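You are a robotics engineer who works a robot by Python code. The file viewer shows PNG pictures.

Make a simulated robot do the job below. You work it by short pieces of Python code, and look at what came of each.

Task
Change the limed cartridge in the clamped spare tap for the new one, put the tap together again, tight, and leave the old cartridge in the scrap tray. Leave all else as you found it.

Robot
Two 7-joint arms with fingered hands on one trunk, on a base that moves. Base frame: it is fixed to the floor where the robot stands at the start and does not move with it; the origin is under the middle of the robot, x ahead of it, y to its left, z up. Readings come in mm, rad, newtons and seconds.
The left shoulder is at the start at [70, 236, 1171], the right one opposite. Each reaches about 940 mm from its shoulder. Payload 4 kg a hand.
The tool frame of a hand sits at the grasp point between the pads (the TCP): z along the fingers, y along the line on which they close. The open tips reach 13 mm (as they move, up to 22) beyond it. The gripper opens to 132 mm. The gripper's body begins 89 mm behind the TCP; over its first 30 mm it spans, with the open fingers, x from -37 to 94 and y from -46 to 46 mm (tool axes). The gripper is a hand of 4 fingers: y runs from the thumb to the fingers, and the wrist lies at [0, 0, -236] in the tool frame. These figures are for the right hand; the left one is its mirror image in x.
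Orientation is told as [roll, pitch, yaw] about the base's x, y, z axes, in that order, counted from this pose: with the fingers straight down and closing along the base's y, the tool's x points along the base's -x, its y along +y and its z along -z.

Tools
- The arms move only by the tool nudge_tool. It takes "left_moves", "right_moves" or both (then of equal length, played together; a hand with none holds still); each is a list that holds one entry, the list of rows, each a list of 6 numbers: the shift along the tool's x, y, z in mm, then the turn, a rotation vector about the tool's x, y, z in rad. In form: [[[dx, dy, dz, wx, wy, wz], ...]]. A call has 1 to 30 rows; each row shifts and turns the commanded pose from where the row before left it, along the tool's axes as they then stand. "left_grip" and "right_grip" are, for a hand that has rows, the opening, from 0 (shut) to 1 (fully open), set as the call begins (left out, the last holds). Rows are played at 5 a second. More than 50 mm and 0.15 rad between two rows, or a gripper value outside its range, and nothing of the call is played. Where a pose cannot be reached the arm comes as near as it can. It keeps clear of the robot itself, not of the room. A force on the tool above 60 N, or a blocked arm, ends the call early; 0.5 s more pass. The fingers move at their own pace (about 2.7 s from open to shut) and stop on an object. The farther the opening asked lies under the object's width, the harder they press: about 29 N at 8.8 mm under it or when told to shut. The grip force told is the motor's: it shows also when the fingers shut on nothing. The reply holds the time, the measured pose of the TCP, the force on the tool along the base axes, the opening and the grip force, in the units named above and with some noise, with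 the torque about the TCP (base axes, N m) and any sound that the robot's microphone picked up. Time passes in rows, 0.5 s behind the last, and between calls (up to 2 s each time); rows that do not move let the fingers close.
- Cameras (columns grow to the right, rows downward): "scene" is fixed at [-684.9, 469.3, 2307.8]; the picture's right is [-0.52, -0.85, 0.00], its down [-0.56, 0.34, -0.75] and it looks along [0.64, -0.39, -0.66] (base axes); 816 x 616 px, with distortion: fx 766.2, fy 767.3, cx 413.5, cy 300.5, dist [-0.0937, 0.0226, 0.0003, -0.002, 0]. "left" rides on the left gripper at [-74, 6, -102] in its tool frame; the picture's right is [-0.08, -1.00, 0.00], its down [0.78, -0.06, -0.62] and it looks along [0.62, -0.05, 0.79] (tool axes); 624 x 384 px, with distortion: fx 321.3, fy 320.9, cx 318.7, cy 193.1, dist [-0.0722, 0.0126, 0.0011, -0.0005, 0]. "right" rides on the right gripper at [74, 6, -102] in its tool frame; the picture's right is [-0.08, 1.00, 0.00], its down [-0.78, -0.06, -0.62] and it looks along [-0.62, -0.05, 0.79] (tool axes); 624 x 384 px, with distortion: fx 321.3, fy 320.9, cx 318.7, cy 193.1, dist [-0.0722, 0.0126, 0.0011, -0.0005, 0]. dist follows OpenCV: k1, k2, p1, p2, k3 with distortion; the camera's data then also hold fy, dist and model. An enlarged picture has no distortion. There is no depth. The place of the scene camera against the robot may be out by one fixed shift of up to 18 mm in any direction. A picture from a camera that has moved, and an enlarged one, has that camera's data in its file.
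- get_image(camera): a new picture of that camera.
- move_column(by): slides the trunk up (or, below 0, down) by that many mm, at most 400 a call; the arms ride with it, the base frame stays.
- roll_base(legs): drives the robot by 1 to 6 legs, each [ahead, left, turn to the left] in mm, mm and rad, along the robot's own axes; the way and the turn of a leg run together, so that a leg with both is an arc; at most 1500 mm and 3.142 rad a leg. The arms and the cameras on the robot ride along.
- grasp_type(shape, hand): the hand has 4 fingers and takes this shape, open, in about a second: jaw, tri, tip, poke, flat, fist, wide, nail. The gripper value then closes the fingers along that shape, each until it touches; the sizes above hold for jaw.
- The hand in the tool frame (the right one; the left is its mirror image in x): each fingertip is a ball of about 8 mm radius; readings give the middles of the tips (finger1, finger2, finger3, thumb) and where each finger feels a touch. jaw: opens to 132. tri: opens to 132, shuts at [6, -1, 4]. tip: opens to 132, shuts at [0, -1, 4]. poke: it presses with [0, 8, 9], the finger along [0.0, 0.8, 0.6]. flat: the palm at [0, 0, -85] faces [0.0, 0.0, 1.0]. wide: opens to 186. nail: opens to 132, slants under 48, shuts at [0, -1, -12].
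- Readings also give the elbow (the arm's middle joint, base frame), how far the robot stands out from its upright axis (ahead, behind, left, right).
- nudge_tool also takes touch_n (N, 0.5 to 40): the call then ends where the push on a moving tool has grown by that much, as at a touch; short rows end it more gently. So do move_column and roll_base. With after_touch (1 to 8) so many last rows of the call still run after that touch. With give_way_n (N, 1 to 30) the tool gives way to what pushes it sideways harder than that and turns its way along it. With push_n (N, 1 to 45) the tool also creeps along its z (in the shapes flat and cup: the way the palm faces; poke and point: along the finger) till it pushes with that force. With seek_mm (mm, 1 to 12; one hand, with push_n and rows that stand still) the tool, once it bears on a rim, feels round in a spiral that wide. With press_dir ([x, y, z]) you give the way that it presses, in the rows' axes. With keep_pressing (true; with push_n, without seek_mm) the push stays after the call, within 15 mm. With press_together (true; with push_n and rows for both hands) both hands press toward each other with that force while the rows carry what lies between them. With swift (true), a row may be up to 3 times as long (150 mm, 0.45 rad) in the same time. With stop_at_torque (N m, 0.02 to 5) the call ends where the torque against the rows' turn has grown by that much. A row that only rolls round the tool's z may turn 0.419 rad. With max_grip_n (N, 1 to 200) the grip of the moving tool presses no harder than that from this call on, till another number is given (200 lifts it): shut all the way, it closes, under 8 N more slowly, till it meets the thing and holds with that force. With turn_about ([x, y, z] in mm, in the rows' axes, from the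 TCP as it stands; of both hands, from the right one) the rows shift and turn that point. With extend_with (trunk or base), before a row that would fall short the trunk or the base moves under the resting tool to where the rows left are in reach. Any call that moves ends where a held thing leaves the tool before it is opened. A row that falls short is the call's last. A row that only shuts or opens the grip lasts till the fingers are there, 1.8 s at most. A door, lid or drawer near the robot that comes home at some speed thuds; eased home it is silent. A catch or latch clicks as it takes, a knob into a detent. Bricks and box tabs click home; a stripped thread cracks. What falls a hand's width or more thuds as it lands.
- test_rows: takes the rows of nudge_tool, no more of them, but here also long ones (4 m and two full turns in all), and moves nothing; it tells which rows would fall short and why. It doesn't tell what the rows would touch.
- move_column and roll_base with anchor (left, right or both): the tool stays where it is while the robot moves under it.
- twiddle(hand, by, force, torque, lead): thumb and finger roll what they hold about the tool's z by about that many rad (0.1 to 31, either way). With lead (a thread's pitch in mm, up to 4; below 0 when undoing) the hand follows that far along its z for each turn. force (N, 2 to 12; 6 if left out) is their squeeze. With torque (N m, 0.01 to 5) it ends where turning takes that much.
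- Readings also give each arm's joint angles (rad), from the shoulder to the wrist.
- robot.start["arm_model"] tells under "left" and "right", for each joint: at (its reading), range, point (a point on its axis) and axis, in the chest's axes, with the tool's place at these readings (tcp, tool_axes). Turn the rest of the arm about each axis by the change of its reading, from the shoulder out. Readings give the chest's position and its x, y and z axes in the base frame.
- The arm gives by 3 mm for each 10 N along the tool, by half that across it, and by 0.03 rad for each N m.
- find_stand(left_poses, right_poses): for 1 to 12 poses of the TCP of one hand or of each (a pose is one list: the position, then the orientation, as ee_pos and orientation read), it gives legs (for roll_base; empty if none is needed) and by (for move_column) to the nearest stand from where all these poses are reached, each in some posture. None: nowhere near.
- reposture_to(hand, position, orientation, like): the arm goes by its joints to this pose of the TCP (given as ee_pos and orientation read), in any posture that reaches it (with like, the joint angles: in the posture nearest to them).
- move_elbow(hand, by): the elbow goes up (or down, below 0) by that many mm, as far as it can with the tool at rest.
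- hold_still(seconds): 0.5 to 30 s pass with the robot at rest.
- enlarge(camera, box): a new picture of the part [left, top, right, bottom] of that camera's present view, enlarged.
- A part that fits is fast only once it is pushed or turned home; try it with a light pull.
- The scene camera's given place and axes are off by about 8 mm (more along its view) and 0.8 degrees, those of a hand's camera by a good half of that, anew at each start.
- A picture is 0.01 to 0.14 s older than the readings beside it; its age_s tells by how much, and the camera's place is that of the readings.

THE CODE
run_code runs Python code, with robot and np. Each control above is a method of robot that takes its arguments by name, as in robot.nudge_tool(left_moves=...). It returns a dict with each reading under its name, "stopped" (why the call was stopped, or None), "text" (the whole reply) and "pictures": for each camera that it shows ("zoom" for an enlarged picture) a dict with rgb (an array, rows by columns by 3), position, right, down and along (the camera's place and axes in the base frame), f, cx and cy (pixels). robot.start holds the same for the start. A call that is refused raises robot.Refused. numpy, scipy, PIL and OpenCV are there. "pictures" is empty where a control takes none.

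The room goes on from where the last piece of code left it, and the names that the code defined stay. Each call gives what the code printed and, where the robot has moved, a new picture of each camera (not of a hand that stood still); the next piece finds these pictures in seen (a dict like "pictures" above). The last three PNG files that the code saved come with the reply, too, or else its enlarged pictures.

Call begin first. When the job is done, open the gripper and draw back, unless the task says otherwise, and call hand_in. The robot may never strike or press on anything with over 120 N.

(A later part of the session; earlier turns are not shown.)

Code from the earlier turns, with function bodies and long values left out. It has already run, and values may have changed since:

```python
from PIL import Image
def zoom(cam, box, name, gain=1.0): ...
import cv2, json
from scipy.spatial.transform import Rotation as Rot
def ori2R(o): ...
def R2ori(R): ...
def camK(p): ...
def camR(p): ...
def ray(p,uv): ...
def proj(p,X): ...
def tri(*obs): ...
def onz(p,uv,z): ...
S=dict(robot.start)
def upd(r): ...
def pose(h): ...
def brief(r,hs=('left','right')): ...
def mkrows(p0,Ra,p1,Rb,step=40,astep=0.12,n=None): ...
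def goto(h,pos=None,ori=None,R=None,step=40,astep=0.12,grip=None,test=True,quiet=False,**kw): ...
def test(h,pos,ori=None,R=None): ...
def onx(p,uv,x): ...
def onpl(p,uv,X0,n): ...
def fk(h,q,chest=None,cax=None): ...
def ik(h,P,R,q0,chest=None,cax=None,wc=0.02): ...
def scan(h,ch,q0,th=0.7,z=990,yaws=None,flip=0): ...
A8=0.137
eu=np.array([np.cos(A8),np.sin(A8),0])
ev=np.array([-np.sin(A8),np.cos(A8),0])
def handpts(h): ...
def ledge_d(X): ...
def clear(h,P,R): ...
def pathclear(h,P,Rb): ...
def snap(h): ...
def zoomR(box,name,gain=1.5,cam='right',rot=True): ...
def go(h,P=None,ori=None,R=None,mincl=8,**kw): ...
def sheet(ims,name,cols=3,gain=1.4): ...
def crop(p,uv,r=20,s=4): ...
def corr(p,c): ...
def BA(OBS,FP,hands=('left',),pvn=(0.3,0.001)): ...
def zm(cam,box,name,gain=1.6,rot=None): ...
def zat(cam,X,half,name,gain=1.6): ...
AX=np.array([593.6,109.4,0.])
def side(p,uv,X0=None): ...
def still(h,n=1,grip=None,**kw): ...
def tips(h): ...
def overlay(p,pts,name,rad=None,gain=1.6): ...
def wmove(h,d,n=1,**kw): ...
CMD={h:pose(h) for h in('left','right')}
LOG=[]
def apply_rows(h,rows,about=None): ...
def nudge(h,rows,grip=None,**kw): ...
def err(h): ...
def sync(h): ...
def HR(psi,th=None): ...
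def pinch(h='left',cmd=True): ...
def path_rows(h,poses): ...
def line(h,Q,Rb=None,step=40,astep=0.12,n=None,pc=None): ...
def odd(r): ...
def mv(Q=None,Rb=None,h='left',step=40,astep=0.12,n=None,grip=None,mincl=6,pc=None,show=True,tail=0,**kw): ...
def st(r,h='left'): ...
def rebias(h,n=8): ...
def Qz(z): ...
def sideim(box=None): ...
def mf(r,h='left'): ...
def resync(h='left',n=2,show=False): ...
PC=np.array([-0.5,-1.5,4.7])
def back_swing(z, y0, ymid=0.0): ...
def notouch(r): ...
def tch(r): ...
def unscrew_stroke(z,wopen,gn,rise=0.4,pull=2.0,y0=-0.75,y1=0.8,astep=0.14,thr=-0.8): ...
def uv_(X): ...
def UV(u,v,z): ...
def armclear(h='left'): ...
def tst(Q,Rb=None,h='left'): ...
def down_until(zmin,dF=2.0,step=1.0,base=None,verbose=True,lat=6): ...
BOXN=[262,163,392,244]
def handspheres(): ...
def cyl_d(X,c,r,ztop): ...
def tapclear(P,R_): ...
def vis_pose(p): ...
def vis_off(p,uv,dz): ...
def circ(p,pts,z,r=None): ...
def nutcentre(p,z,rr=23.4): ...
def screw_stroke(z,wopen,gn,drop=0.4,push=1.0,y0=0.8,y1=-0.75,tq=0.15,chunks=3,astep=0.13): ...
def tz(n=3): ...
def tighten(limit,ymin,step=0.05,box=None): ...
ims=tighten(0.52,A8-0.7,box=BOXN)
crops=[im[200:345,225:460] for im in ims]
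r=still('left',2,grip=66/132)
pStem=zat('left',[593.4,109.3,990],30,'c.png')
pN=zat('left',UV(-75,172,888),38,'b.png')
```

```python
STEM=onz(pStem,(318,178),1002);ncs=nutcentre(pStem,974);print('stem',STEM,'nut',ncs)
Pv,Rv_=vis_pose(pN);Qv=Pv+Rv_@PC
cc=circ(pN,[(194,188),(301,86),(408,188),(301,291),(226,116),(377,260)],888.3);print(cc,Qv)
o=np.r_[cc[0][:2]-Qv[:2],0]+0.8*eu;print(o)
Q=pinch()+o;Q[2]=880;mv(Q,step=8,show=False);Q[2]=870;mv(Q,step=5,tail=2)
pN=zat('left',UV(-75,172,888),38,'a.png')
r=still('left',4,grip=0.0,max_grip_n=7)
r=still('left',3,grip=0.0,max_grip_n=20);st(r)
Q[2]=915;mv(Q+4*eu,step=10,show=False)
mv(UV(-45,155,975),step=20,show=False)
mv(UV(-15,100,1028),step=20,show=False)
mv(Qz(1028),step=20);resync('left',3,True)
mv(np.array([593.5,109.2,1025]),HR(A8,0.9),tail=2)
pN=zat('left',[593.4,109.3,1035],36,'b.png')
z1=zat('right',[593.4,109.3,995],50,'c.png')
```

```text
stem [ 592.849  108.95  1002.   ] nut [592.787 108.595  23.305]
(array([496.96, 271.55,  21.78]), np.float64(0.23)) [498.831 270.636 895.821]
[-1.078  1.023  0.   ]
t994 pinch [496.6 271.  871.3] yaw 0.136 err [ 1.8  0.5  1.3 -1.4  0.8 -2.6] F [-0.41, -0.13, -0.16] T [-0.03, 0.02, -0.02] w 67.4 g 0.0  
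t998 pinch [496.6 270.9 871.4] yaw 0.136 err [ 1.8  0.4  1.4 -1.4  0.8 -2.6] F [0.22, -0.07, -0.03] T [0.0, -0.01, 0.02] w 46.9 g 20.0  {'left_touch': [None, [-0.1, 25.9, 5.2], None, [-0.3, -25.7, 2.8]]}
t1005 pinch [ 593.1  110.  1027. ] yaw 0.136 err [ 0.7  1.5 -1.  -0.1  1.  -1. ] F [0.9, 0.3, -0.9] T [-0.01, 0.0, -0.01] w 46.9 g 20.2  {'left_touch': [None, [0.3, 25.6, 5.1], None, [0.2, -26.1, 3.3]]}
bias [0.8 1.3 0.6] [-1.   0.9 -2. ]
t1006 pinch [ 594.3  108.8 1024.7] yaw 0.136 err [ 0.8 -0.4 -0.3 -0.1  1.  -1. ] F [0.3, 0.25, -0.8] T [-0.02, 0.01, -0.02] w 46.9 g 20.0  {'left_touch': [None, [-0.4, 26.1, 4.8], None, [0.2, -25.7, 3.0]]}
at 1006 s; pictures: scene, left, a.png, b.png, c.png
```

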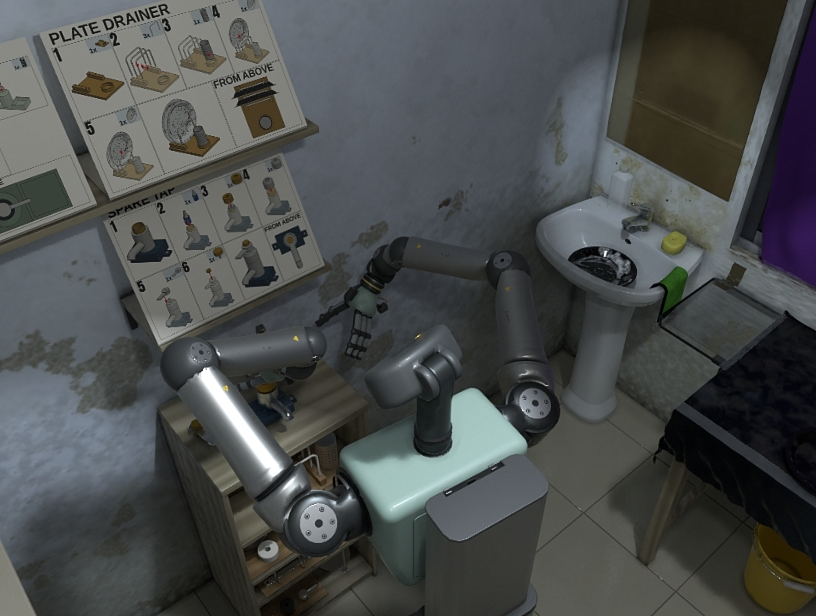

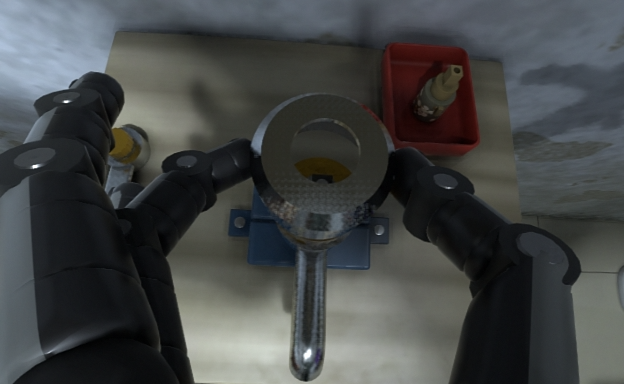

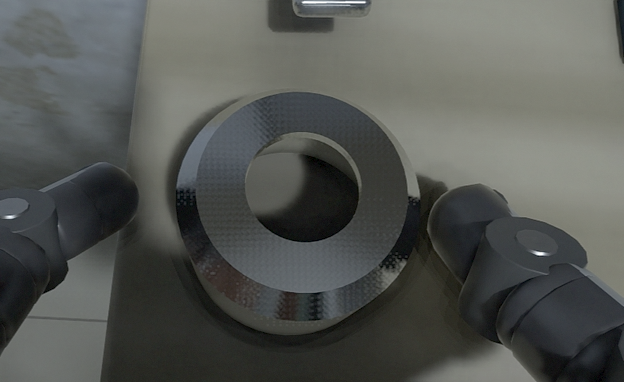

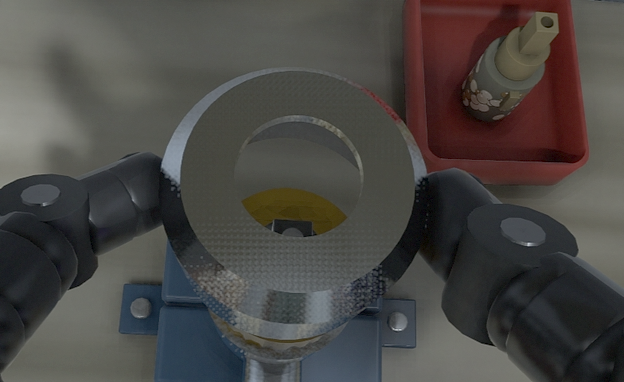

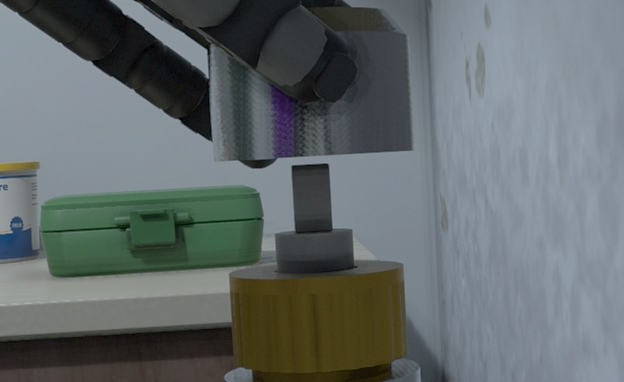

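```python
Q=pinch()-0.6*eu;Q[2]=997;mv(Q,step=6,tail=2)
pN=zat('left',[593.4,109.3,1010],36,'b.png')
z1=zat('right',[593.4,109.3,980],45,'c.png')
```

```text
t1007 pinch [593.1 108.3 996.9] yaw 0.134 err [ 0.2 -0.8 -0.1 -0.1  1.  -3. ] F [0.04, -0.34, -0.52] T [0.0, 0.03, -0.02] w 46.9 g 19.7  {'left_touch': [None, [-0.7, 25.9, 4.7], None, [-0.5, -25.7, 3.1]]}
at 1007 s; pictures: scene, left, b.png, c.png
```

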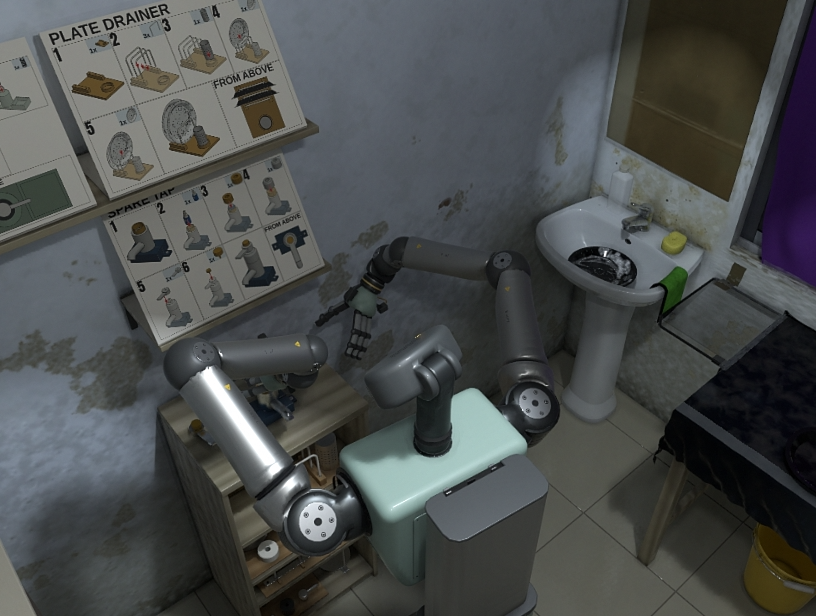

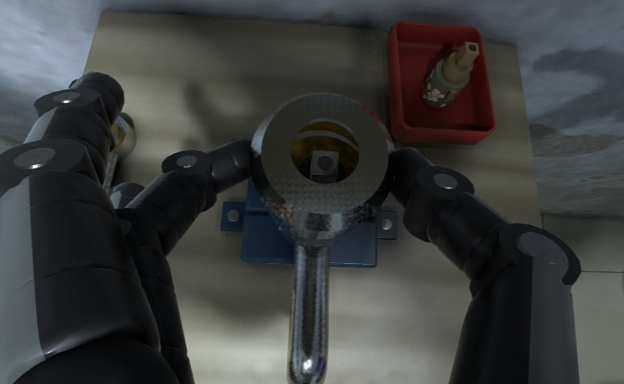

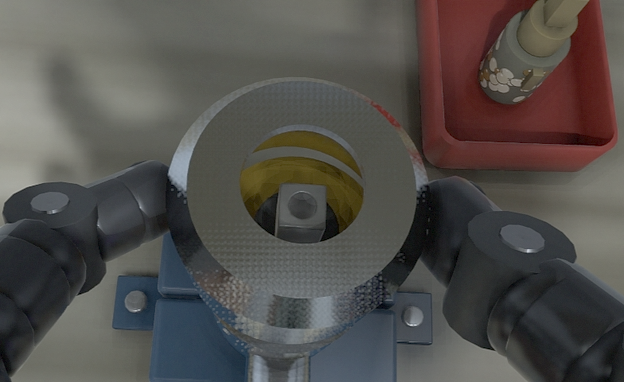

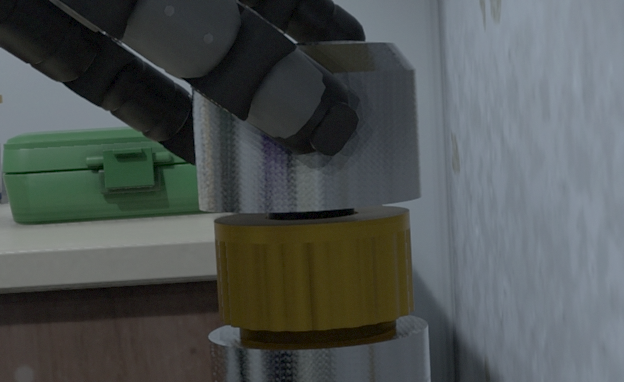

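```python
Pv,Rv_=vis_pose(pN);Qv=Pv+Rv_@PC
a=onz(pN,(302,184),Qv[2]+17);b=onz(pN,(302,205),1002);print(a,b,b-a)
o=((b-a)@ev-0.35)*ev+0.4*eu;print(o)
Q=pinch()+o;mv(Q)
r,hit=down_until(960,dF=2.5,step=2.0,lat=4);st(r)
z1=zat('right',[593.4,109.3,965],45,'c.png')
```

```text
[ 593.889  111.266 1013.62 ] [ 593.863  110.218 1002.   ] [ -0.026  -1.048 -11.62 ]
[ 0.585 -1.317  0.   ]
t1008 pinch [594.4 107.3 996.3] yaw 0.136 err [ 0.9 -0.5 -0.7 -0.1  1.  -1. ] F [-0.2, 0.6, 0.3] T [-0.01, 0.01, -0.01] w 46.9 g 19.7  {'left_touch': [None, [1.0, 26.1, 5.0], None, [-0.4, -25.6, 3.1]]}
F0 [ 0.05 -0.16 -0.61] [(np.float64(979.0), [-0.1, -0.7, -0.2]), (np.float64(977.0), [0.0, -1.1, 0.2]), (np.float64(975.0), [0.2, 0.0, -0.2]), (np.float64(973.0), [0.0, -0.4, -0.2]), (np.float64(971.0), [0.1, -0.6, -0.1]), (np.float64(969.0), [-0.1, 0.2, -0.7]), (np.float64(967.0), [0.0, 0.2, -0.7]), (np.float64(965.0), [0.5, -0.4, 2.2])] 
t1023 pinch [591.6 107.  966.3] yaw 0.136 err [-1.9 -0.8  1.3  0.3  2.1 -0.2] F [0.47, -0.37, 2.22] T [0.03, 0.01, -0.02] w 46.8 g 20.1  {'left_touch': [None, [0.2, 25.3, 5.5], None, [-0.1, -25.5, 2.4]]}
at 1023 s; pictures: scene, left, c.png
```

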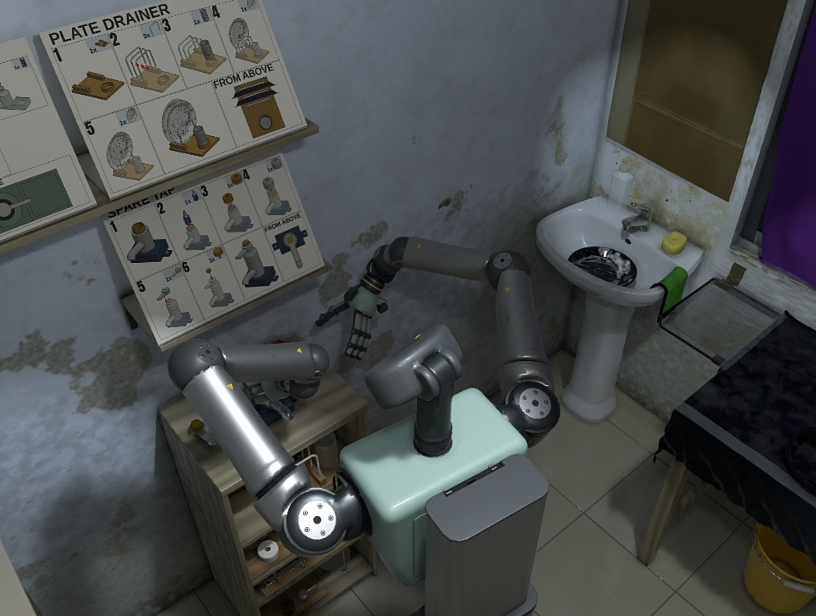

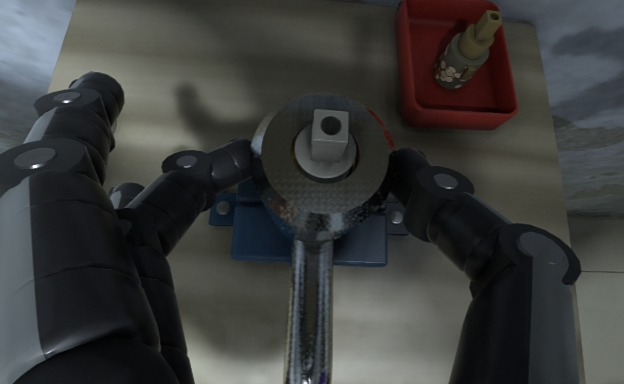

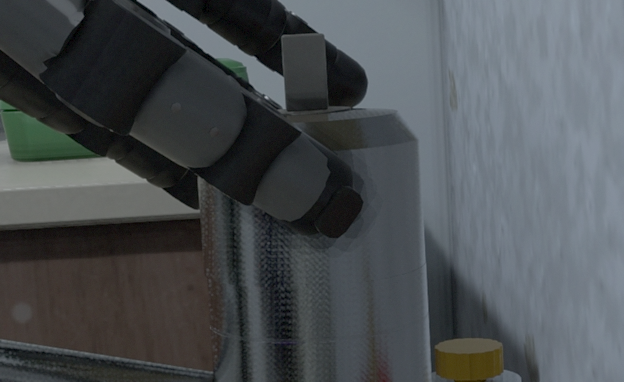

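```python
Q=pinch().copy();mv(Q-[0,0,1.5],tail=3);mv(Q+[0,0,1.0],tail=1,show=False)
r=still('left',2,grip=68/132);st(r)
mv(Qz(995),step=10,show=False);mv(Qz(1018),HR(A8,0.8),step=12);resync('left',2,True)
pStem=zat('left',[593.4,109.3,995],24,'a.png')
z1=zat('right',[593.4,109.3,965],45,'c.png')
mv(UV(0,120,1018),HR(A8),step=25,grip=52/132,show=False)
mv(UV(45,172,960),step=25,show=False)
mv(UV(60,172,905),step=20);resync('left',3,True)
pN=zat('left',UV(35,172,872),58,'b.png')
```

```text
t1024 pinch [591.6 106.9 966.1] yaw 0.135 err [-1.9 -0.9  2.6  0.3  2.1 -1.2] F [0.21, 0.24, 4.41] T [0.0, 0.01, 0.02] w 46.9 g 19.9  {'left_touch': [None, [0.2, 25.8, 4.8], None, [0.1, -26.0, 2.8]]}
t1026 pinch [591.4 107.5 966.3] yaw 0.136 err [-2.1 -0.3  0.3 -0.1  1.  -1. ] F [0.17, -0.07, 0.51] T [0.01, 0.01, 0.01] w 67.3 g 0.1  
t1028 pinch [ 590.7  107.3 1017.5] yaw 0.139 err [-1.7 -1.3 -0.5  4.7 -3.4  6.3] F [1.0, 1.0, 0.1] T [-0.04, 0.01, 0.01] w 67.3 g 0.0  
bias [-1.4  0.1 -0.6] [ 2.3 -1.2  1.7]
t1033 pinch [629.5 287.2 903. ] yaw 0.138 err [-0.1 -0.8 -2.   0.   0.   1. ] F [0.7, -0.4, -0.2] T [0.0, -0.01, -0.01] w 52.0 g 0.0  
bias [ 0.1 -1.1 -0.9] [0. 0. 1.]
at 1033 s; pictures: scene, left, a.png, c.png, b.png
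```

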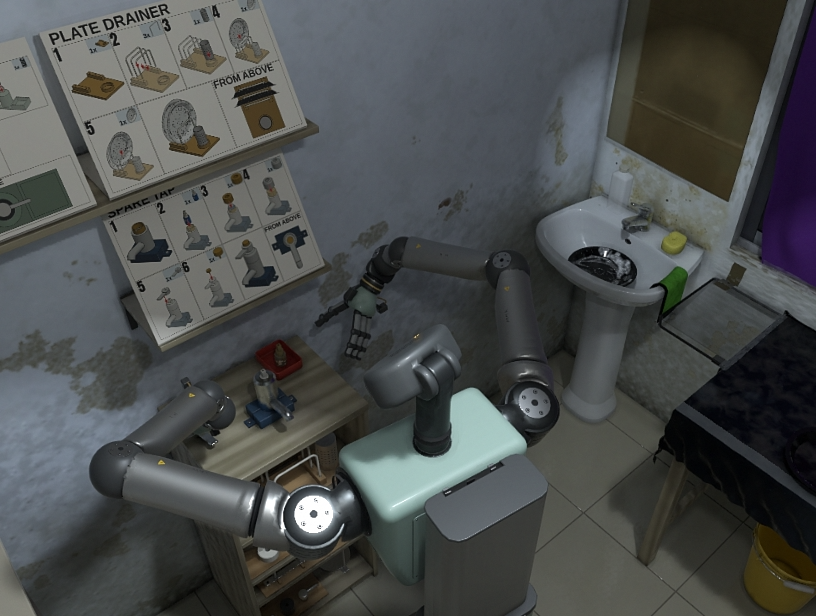

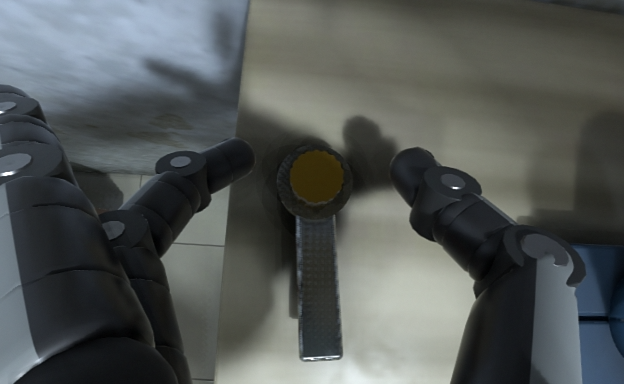

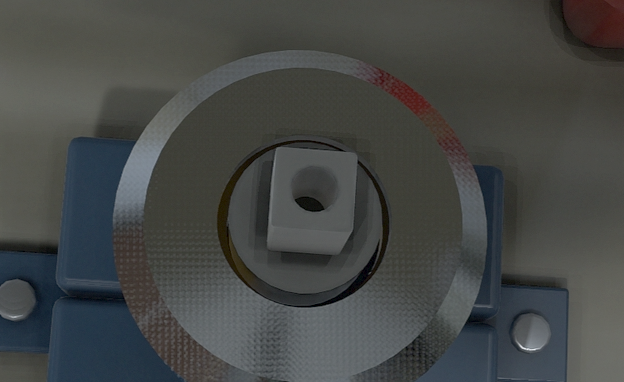

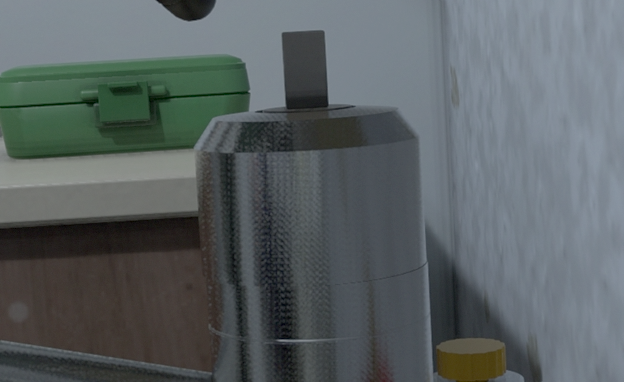

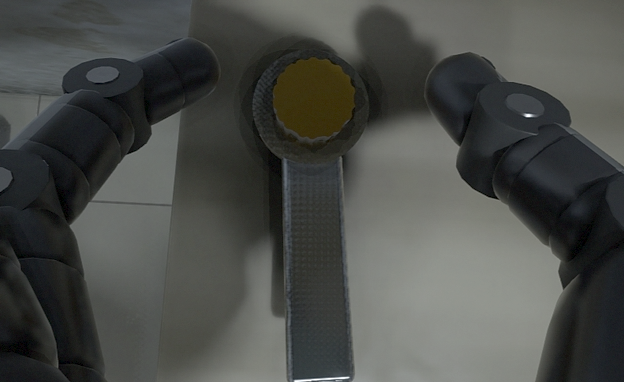

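```python
c4=np.array([onz(pStem,p,1002) for p in [(274,147),(357,152),(353,231),(268,226)]])
d1=(c4[3]-c4[0])+(c4[2]-c4[1]);d2=(c4[0]-c4[1])+(c4[3]-c4[2])
print('stem dir',np.degrees(np.arctan2(d1[1],d1[0]))%360,np.degrees(np.arctan2(d2[1],d2[0]))%360+90, onz(pStem,(314,188),1002))
Pv,Rv_=vis_pose(pN);Qv=Pv+Rv_@PC
hub=onz(pN,(310,107),870.3);kn=onz(pN,(314,97),883.5);tip=onz(pN,(322,380),879);root=onz(pN,(312,160),866)
print(hub,kn,tip,root,Qv,'lever dir',np.degrees(np.arctan2(*(tip-hub)[[1,0]]))%360,np.degrees(np.arctan2(*(tip-root)[[1,0]]))%360)
```

```text
stem dir 187.30454350999108 188.19460898213356 [ 592.306  109.27  1002.   ]
[630.411 289.967 870.3  ] [631.311 289.594 883.5  ] [551.54  272.049 879.   ] [613.869 285.957 866.   ] [631.753 287.178 904.803] lever dir 192.79882746332115 192.5783697115192
at 1033 s; pictures: none, as the robot has not moved
```

```python
Q=pinch()+np.r_[(hub-Qv)[:2],0];Q[2]=880;mv(Q,HR(A8+0.087),step=10,show=False)
Q[2]=863.5;mv(Q,step=5,tail=3)
pN=zat('left',UV(60,172,870),30,'a.png')
print([uv_(t) for t in tips('left')])
```

```text
t1035 pinch [627.  289.6 864.4] yaw 0.226 err [-1.4 -0.1  0.9 -1.6  3.7  1.3] F [0.23, 0.17, -0.11] T [0.0, -0.02, 0.02] w 52.0 g 0.1  
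[array([ 53.3, 275.6, 890.7]), array([ 54.3, 209. , 864.1]), array([ 19.8, 276.2, 859.3]), array([ 60.2, 139.1, 864.9])]
at 1035 s; pictures: scene, left, a.png
```

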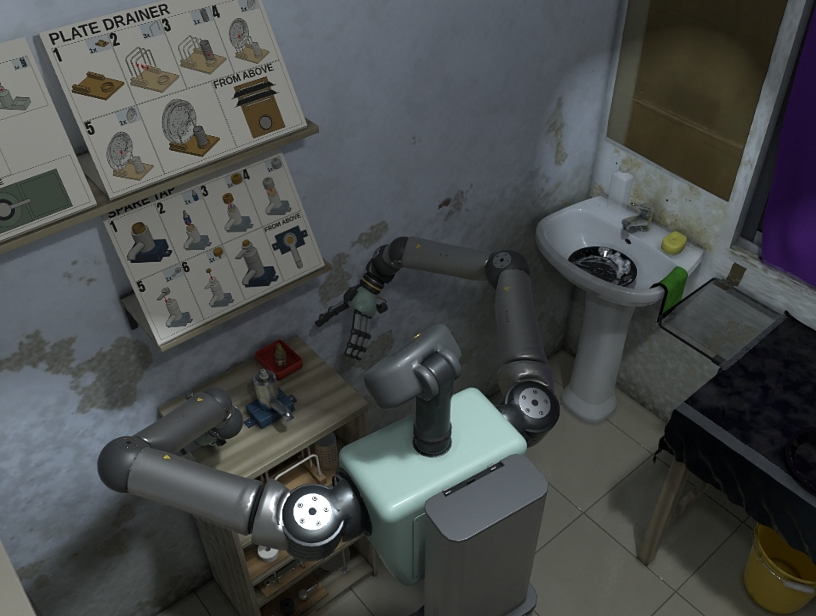

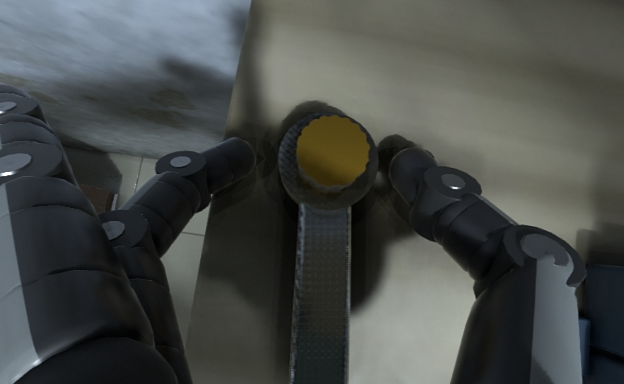

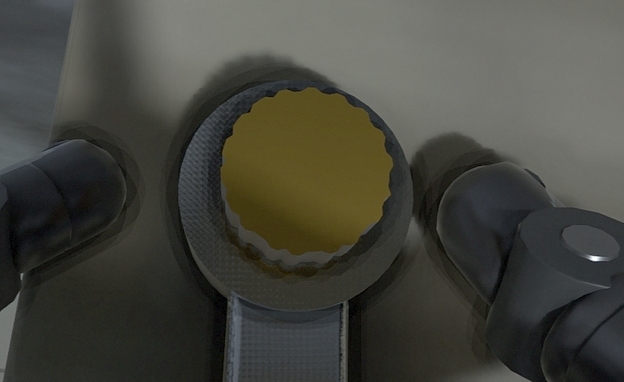

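```python
Q=pinch()-1.3*ev;mv(Q,show=False)
r=still('left',4,grip=0.0,max_grip_n=7)
r=still('left',3,grip=0.0,max_grip_n=24);st(r)
Q[2]=900;mv(Q,step=6,show=False)
mv(UV(45,172,960),HR(A8),step=15,show=False)
mv(UV(0,120,1022),step=15,show=False)
mv(Qz(1022),step=15);resync('left',3,True)
mv(np.array([592.6,109.2,1018]),HR(A8),tail=2)
pN=zat('left',UV(-20,0,1025),50,'b.png')
z1=zat('right',UV(-15,0,1005),35,'c.png')
```

```text
t1039 pinch [629.3 288.4 863.9] yaw 0.226 err [ 0.7 -0.   0.4 -1.6  3.7  1.3] F [0.22, 0.13, 0.56] T [0.01, 0.03, 0.02] w 32.8 g 10.3  {'left_touch': [None, [1.1, 18.2, 5.0], None, [0.1, -19.1, 5.8]]}
t1047 pinch [ 591.9  108.7 1023.5] yaw 0.138 err [-0.5  0.2  1.5 -5.4  3.3 -4. ] F [-0.4, 0.0, -1.0] T [0.01, 0.0, 0.0] w 32.0 g 24.3  {'left_touch': [None, [0.2, 16.9, 5.2], None, [0.7, -18.0, 4.1]]}
bias [-0.3  0.2  1.6] [-6.3 -0.2  1.2]
t1048 pinch [ 592.9  109.4 1017.9] yaw 0.131 err [ 0.3  0.2 -0.1  3.  -1.6 -3.1] F [-0.11, 0.07, -1.01] T [-0.02, -0.01, -0.02] w 32.0 g 24.3  {'left_touch': [None, [0.1, 16.2, 4.9], None, [1.1, -18.4, 3.8]]}
at 1048 s; pictures: scene, left, b.png, c.png
```

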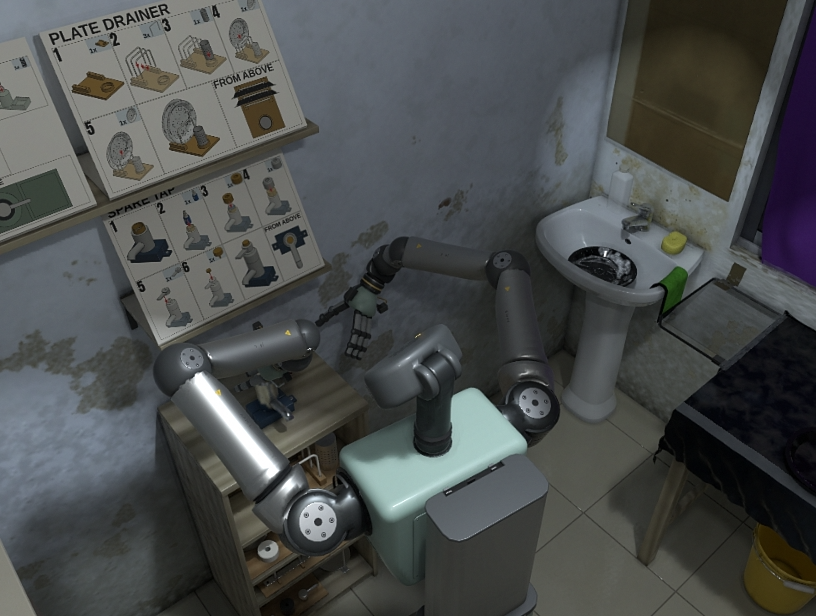

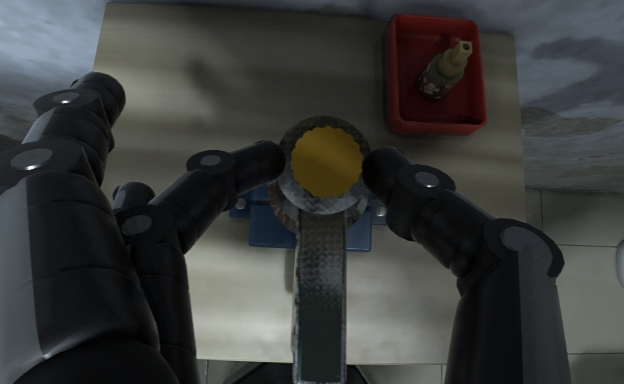

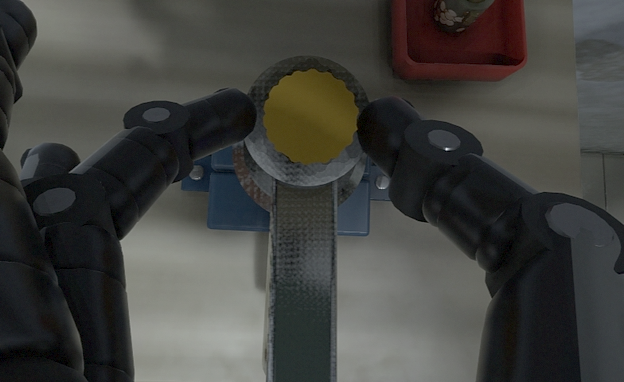

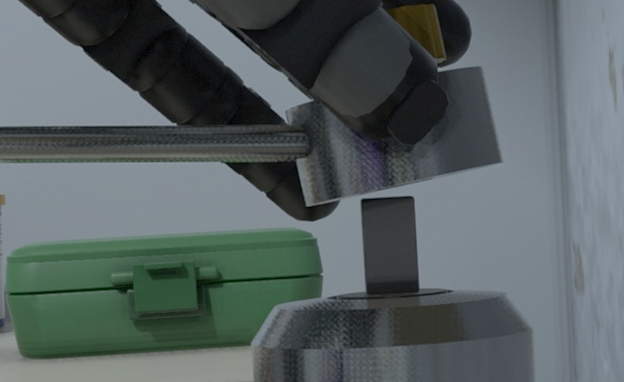

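```python
BOXL=[283,198,395,267]
ims=[sideim(BOXL)];upd(robot.hold_still(seconds=3));ims.append(sideim(BOXL))
Q=pinch().copy();Q[2]+=1
mv(Q,HR(A8,0.8-0.18),astep=0.04,tail=3);print(clear('left',*CMD['left']),armclear())
ims.append(sideim(BOXL));sheet(ims,'a.png',cols=3,gain=1.6)
z1=zat('right',UV(-5,0,1005),32,'c.png')
pN=zat('left',UV(-20,0,1025),50,'b.png')
```

```text
t1053 pinch [ 592.2  110.4 1020.9] yaw 0.132 err [-0.4  1.2  1.9  2.8 -2.6 -3.3] F [-0.26, -0.13, -1.27] T [0.03, -0.01, 0.03] w 32.0 g 24.0  {'left_touch': [None, [-0.5, 17.1, 4.6], None, [0.9, -18.8, 3.9]]}
(22, 164, 220) 70
at 1053 s; pictures: scene, left, a.png, c.png, b.png
```

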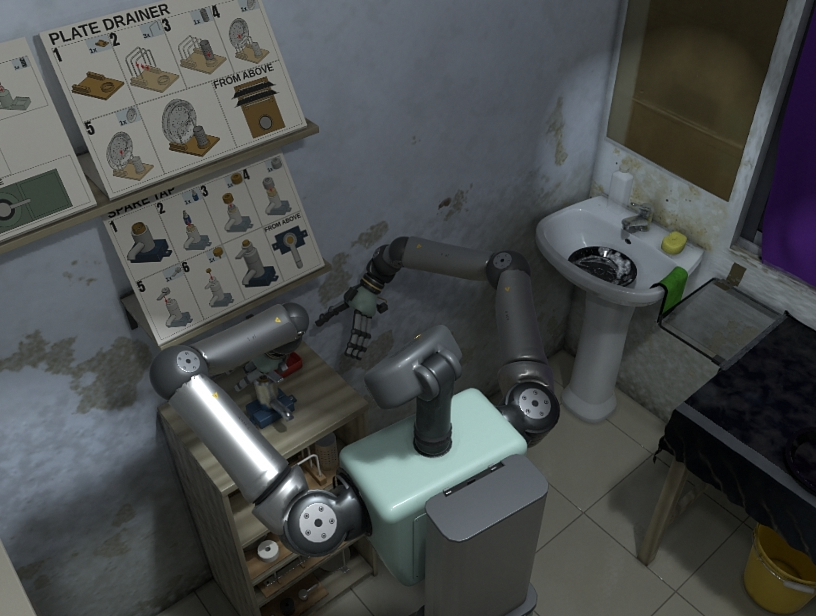

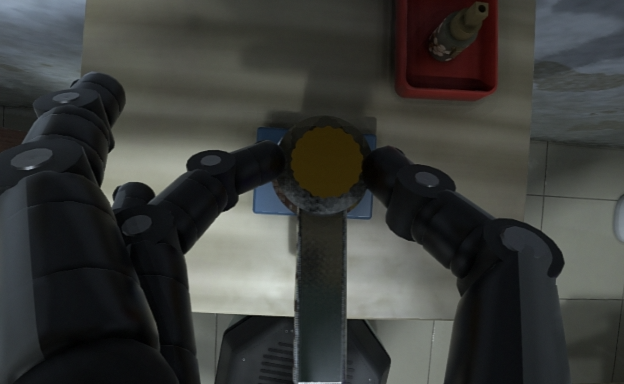

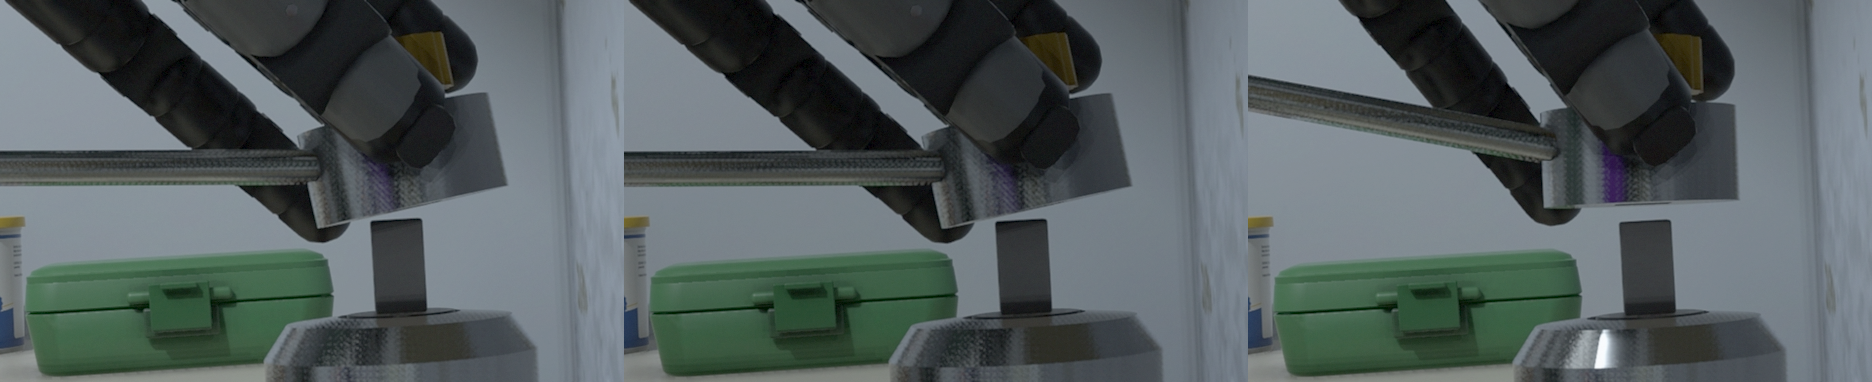

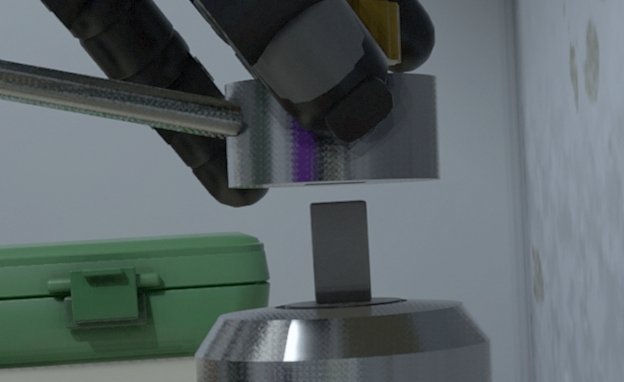

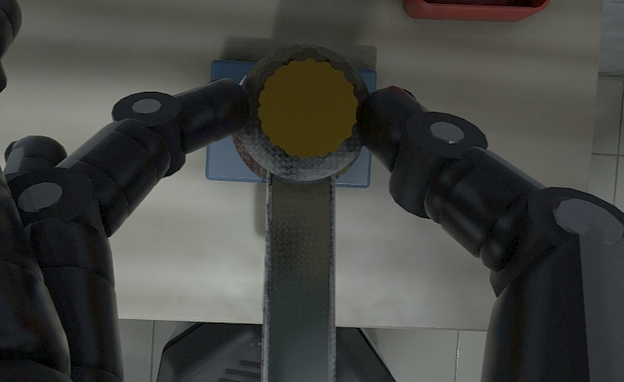

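```python
Pv,Rv_=vis_pose(pN);Qv=Pv+Rv_@PC;print(Qv)
zt=Qv[2]+4.5
blk=np.array([onz(pN,p,881) for p in [(206,172),(210,68),(376,78),(370,180)]]);print([uv_(b) for b in blk])
hub=circ(pN,[(304,45),(262,63),(347,62),(304,182),(262,166),(349,164)],zt);print(hub, uv_(np.r_[hub[0][:2],0]))
kn=onz(pN,(308,108),zt+13);print('knob',uv_(kn))
l1=(onz(pN,(267,185),zt-5)+onz(pN,(335,185),zt-5))/2;l2=(onz(pN,(261,378),zt+4.5)+onz(pN,(335,378),zt+4.5))/2
print('lever dir',np.degrees(np.arctan2(*(l2-l1)[[1,0]]))%360,uv_(l1),uv_(l2))
b2=np.array([onz(pStem,p,881) for p in [(56,285),(70,145),(502,172),(497,308)]]);print('ref',[uv_(b) for b in b2],uv_(onz(pStem,(314,188),1002)))
```

```text
[ 594.129  110.859 1019.433]
[array([-30.6,  49.5, 881. ]), array([ 30.9,  49.8, 881. ]), array([ 30.7, -49.1, 881. ]), array([-30.9, -49.1, 881. ])]
(array([593.69, 111.61,  18.52]), np.float64(0.36)) [0.4 2.2 0. ]
knob [   1.4    2.5 1036.9]
lever dir 189.256865858224 [ -19.7    1.9 1018.9] [ -71.3    0.7 1028.4]
ref [array([ -0. ,  48.7, 881. ]), array([ 31.7,  48.2, 881. ]), array([ 32.1, -49.6, 881. ]), array([  0.8, -49.4, 881. ])] [  -1.3    0.  1002. ]
at 1053 s; pictures: none, as the robot has not moved
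```

```python
Q=pinch()-1.4*ev+0.55*eu;mv(Q,HR(A8-0.027,0.62),tail=2)
z0=pinch()[2]
r,hit=down_until(z0-9,dF=2.0,step=1.0,lat=4);st(r)
z1=zat('right',UV(-5,0,1005),32,'c.png')
```

```text
t1053 pinch [ 594.   108.9 1019.8] yaw 0.107 err [ 0.6  1.   0.8  4.2 -0.6 -0.1] F [-0.08, -0.26, -0.97] T [0.01, -0.03, 0.01] w 32.0 g 24.1  {'left_touch': [None, [-0.4, 16.3, 4.9], None, [1.1, -18.0, 4.5]]}
F0 [-0.03 -0.08 -1.14] [(np.float64(1017.0), [0.0, -0.1, -1.3]), (np.float64(1016.0), [0.2, 0.4, -1.0]), (np.float64(1015.0), [-0.3, -0.3, -1.8]), (np.float64(1014.0), [0.1, -0.4, -1.0]), (np.float64(1013.0), [0.3, 0.2, -1.3]), (np.float64(1012.0), [-0.0, 0.1, -1.0]), (np.float64(1011.0), [-0.3, 0.2, -1.4]), (np.float64(1010.0), [-1.0, -0.2, -0.6])] 
t1062 pinch [ 594.2  107.9 1011.1] yaw 0.107 err [ 0.8 -0.   1.1  4.2 -0.6 -0.1] F [-0.96, -0.2, -0.63] T [0.0, -0.02, 0.0] w 31.1 g 24.6  {'left_touch': [None, [0.0, 17.8, 6.3], None, [0.3, -19.1, 4.4]]}
at 1062 s; pictures: scene, left, c.png
```

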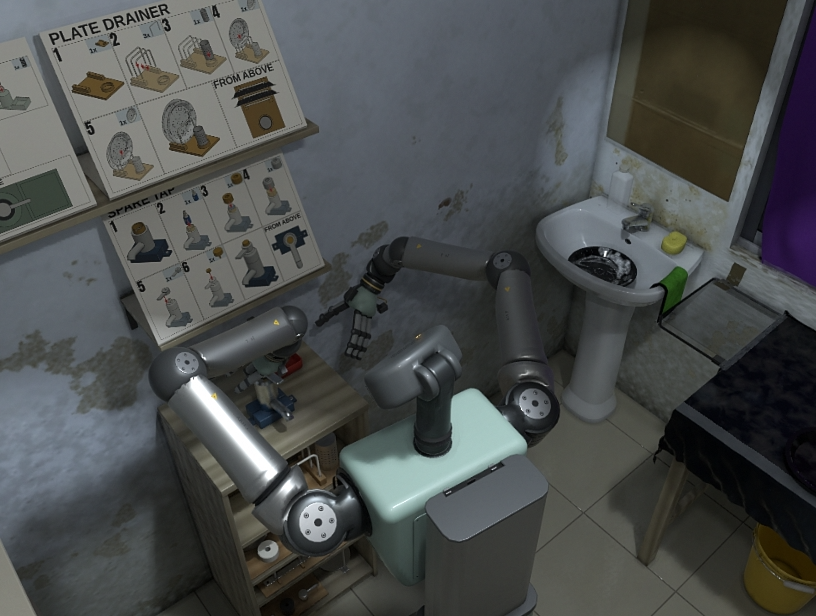

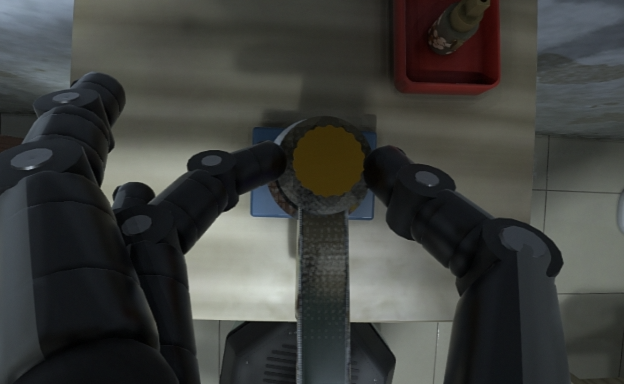

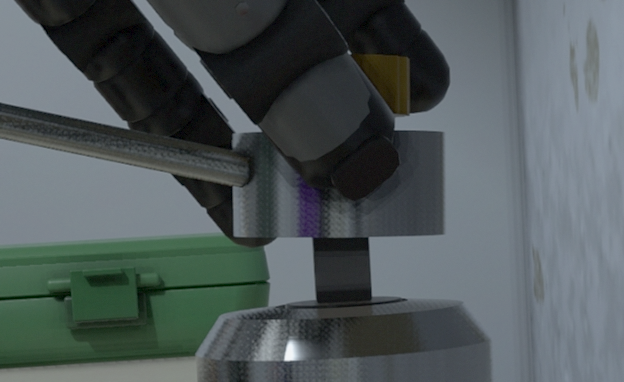

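```python
r,hit=down_until(z0-20,dF=3.0,step=1.0,lat=5,base=[0,0,-1.1]);st(r)
z1=zat('right',UV(-5,0,1005),32,'c.png')
```

```text
F0 [ 0.   0.  -1.1] [(np.float64(1008.0), [-1.5, -0.0, -2.0]), (np.float64(1007.0), [-2.0, -0.0, -2.1]), (np.float64(1006.0), [-1.6, -0.0, -0.5]), (np.float64(1005.0), [-1.3, -0.1, -0.2]), (np.float64(1004.0), [-0.5, -0.7, -0.6]), (np.float64(1003.0), [0.1, 0.0, -0.2]), (np.float64(1002.0), [-0.0, 0.4, 1.6]), (np.float64(1001.0), [1.1, -0.3, 4.1])] 
t1071 pinch [ 592.1  108.6 1003.3] yaw 0.104 err [-1.3  0.7  2.3  5.4 -4.5 -2.5] F [1.1, -0.27, 4.07] T [0.02, -0.02, -0.02] w 31.8 g 23.7  {'left_touch': [None, [0.3, 17.0, 4.5], None, [0.2, -18.7, 3.7]]}
at 1071 s; pictures: scene, left, c.png
```

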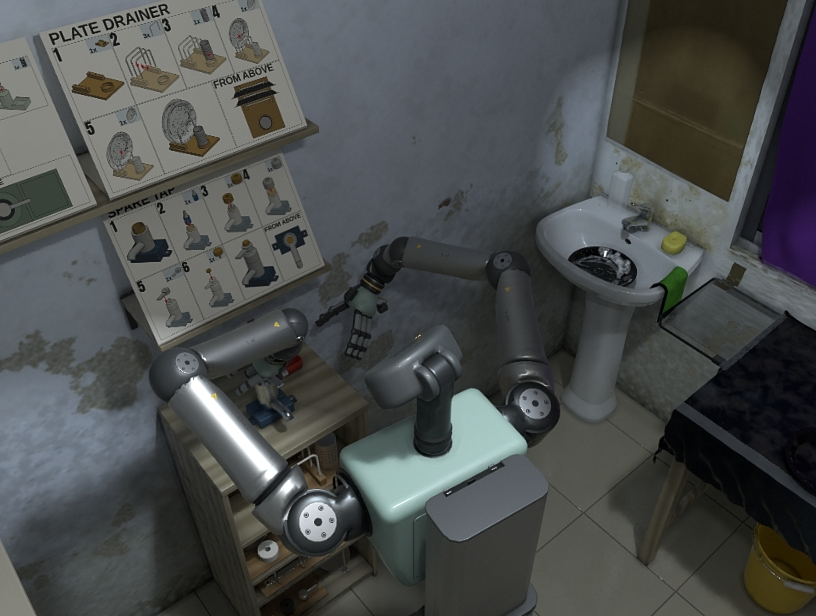

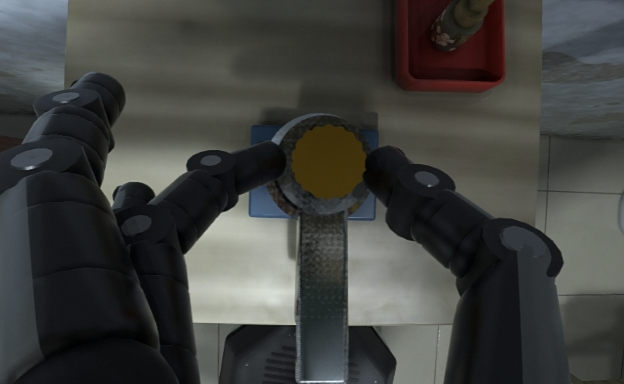

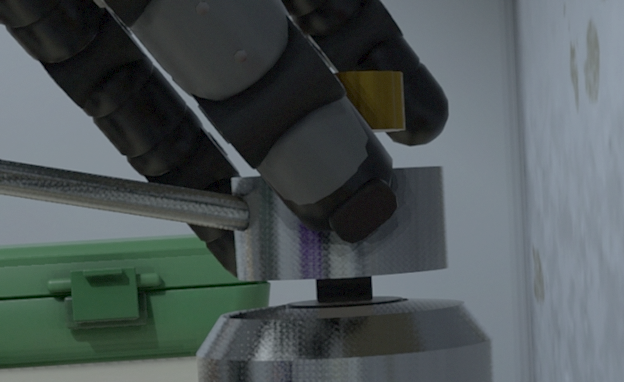

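```python
Q=pinch().copy();mv(Q+[0,0,1.2],tail=1,show=False)
r=still('left',2,grip=50/132);st(r)
mv(Qz(1012),HR(A8,0.72),step=6,show=False);mv(Qz(1020.5),HR(A8+0.3,0.8),step=6);mv(Qz(1020.5),HR(A8+0.6,0.8));resync('left',2,True)
AXC=np.array([592.4,109.2])
mv(Qz(1020.3),HR(A8+0.8,0.8),grip=34/132,tail=4)
z1=zat('right',UV(-5,0,1008),32,'c.png')
pN=zat('left',UV(0,0,1024),25,'b.png')
```

```text
t1074 pinch [ 592.7  108.9 1003.2] yaw 0.107 err [-0.7  1.   1.   4.5 -3.5 -0.1] F [0.01, -0.43, 1.29] T [0.0, -0.03, 0.0] w 51.4 g 0.0  
t1076 pinch [ 592.5  108.5 1020.6] yaw 0.434 err [ 0.1  0.   0.1  5.5 -5.2 -0.1] F [-0.2, -1.0, 0.2] T [-0.03, 0.01, -0.02] w 51.4 g 0.1  
t1077 pinch [ 593.4  108.8 1020.1] yaw 0.729 err [ 1.   0.3 -0.4  9.   1.4 -0.1] F [-0.5, -0.1, -0.6] T [-0.02, -0.01, 0.0] w 51.4 g 0.1  
bias [ 0.5  0.2 -0.2] [ 7.2 -1.9 -0.1]
t1079 pinch [ 592.5  108.7 1020.4] yaw 0.930 err [ 0.1 -0.5  0.1  0.8  1.1 -5.6] F [0.0, 0.34, -0.02] T [0.0, 0.0, -0.04] w 32.5 g 0.1
at 1079 s; pictures: scene, left, c.png, b.png
```

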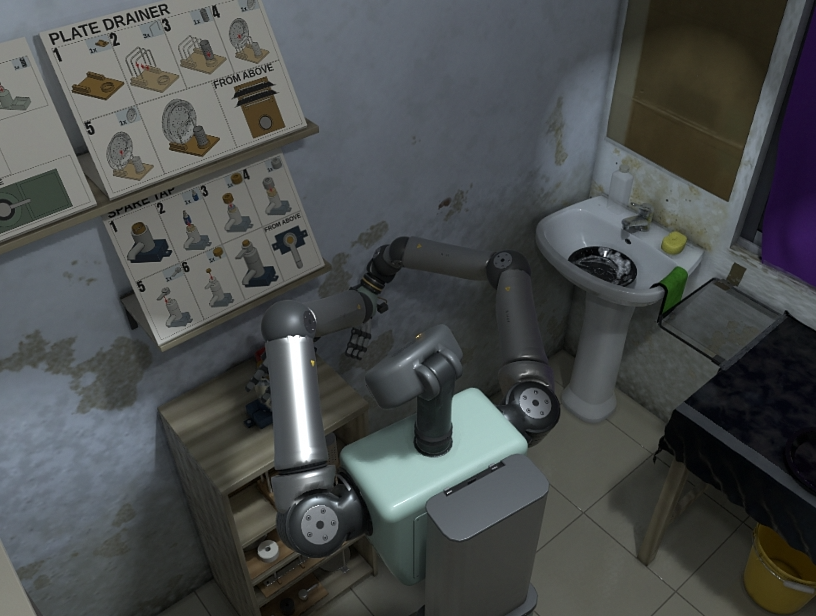

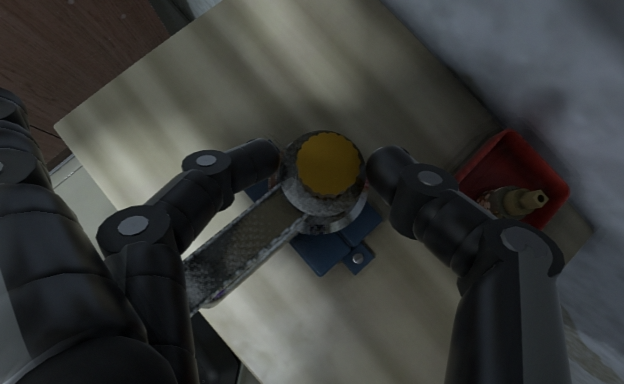

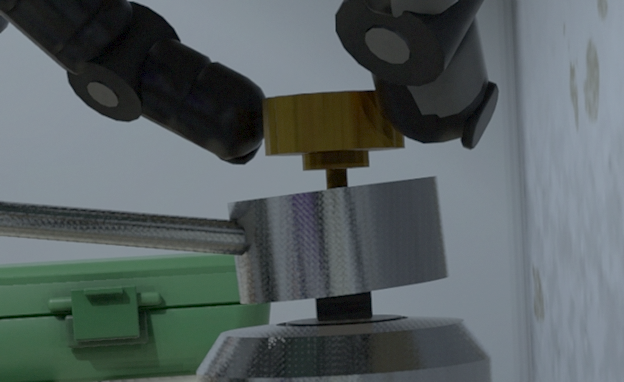

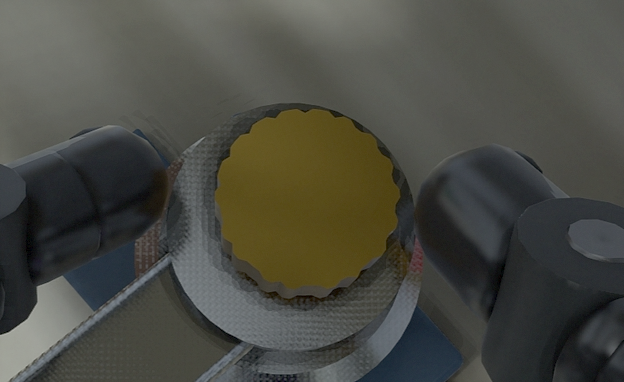

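```python
print(vis_off(pN,(308,199),4))
AXC=np.array([593.0,108.5]);mv(Qz(1020.0),show=False)
r=still('left',4,grip=0.0,max_grip_n=7)
r=still('left',4,grip=0.0,max_grip_n=12);st(r)
BOXK=[275,197,379,261]
ims=[sideim()]
r,hit=down_until(1016,dF=1.5,step=0.7,lat=5,base=[0,0,0]);st(r)
z=pinch()[2]
for y in (0.5,0.1,-0.3,-0.75):
    z-=0.06
    r=mv(Qz(z),HR(A8+y),astep=0.09,tail=2)
    if abs(r['left_ft_torque'][2])>0.13 or np.linalg.norm(mf(r))>9:break
ims.append(sideim());sheet(ims,'a.png',cols=2,gain=1.6)
```

```text
[ 0.416 -0.345  0.   ]
t1082 pinch [ 592.4  109.  1019.5] yaw 0.928 err [-0.6  0.5 -0.5  0.8  1.1 -7.6] F [1.87, -0.49, -0.09] T [-0.01, 0.01, 0.0] w 21.0 g 11.8  {'left_touch': [None, [-0.3, 12.0, 3.4], None, [0.0, -13.5, 4.0]]}
F0 [0. 0. 0.] [(np.float64(1019.3), [2.0, -0.1, 0.2]), (np.float64(1018.6), [2.1, -0.3, 1.9])] 
t1085 pinch [ 592.2  108.9 1018.9] yaw 0.930 err [-0.8  0.4  0.3  0.   0.  -7. ] F [2.09, -0.26, 1.88] T [0.02, -0.01, -0.02] w 21.0 g 12.5  {'left_touch': [None, [-0.4, 12.1, 3.9], None, [-0.2, -13.2, 3.9]]}
t1086 pinch [ 593.   109.  1019.2] yaw 0.636 err [-0.   0.5  0.6  1.   4.5  2.6] F [2.27, -1.79, 1.46] T [0.01, -0.02, 0.03] w 20.9 g 12.2  {'left_touch': [None, [0.2, 11.6, 3.8], None, [-0.3, -12.5, 4.1]]}
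t1088 pinch [ 592.8  108.1 1018.6] yaw 0.235 err [-0.2 -0.4  0.1 -0.5  1.9 -2. ] F [1.7, -2.43, 0.81] T [-0.02, 0.0, 0.0] w 20.7 g 12.1  {'left_touch': [None, [0.8, 11.1, 3.4], None, [-0.4, -13.0, 4.9]]}
t1089 pinch [ 591.9  108.6 1018.6] yaw -0.162 err [-1.1  0.1  0.2  1.9  2.7  2.4] F [-0.34, -4.07, -0.12] T [-0.02, 0.0, -0.01] w 20.2 g 11.9  {'left_touch': [None, [-0.5, 10.7, 3.5], None, [-0.3, -13.9, 3.5]]}
t1091 pinch [ 593.4  108.6 1018.3] yaw -0.616 err [ 0.5  0.1 -0.1 -5.7  2.8 -9.5] F [-0.01, -4.16, 0.52] T [-0.02, 0.0, 0.02] w 20.2 g 11.9  {'left_touch': [None, [-0.1, 10.9, 4.7], None, [-0.1, -13.3, 4.4]]}
at 1091 s; pictures: scene, left, a.png
```

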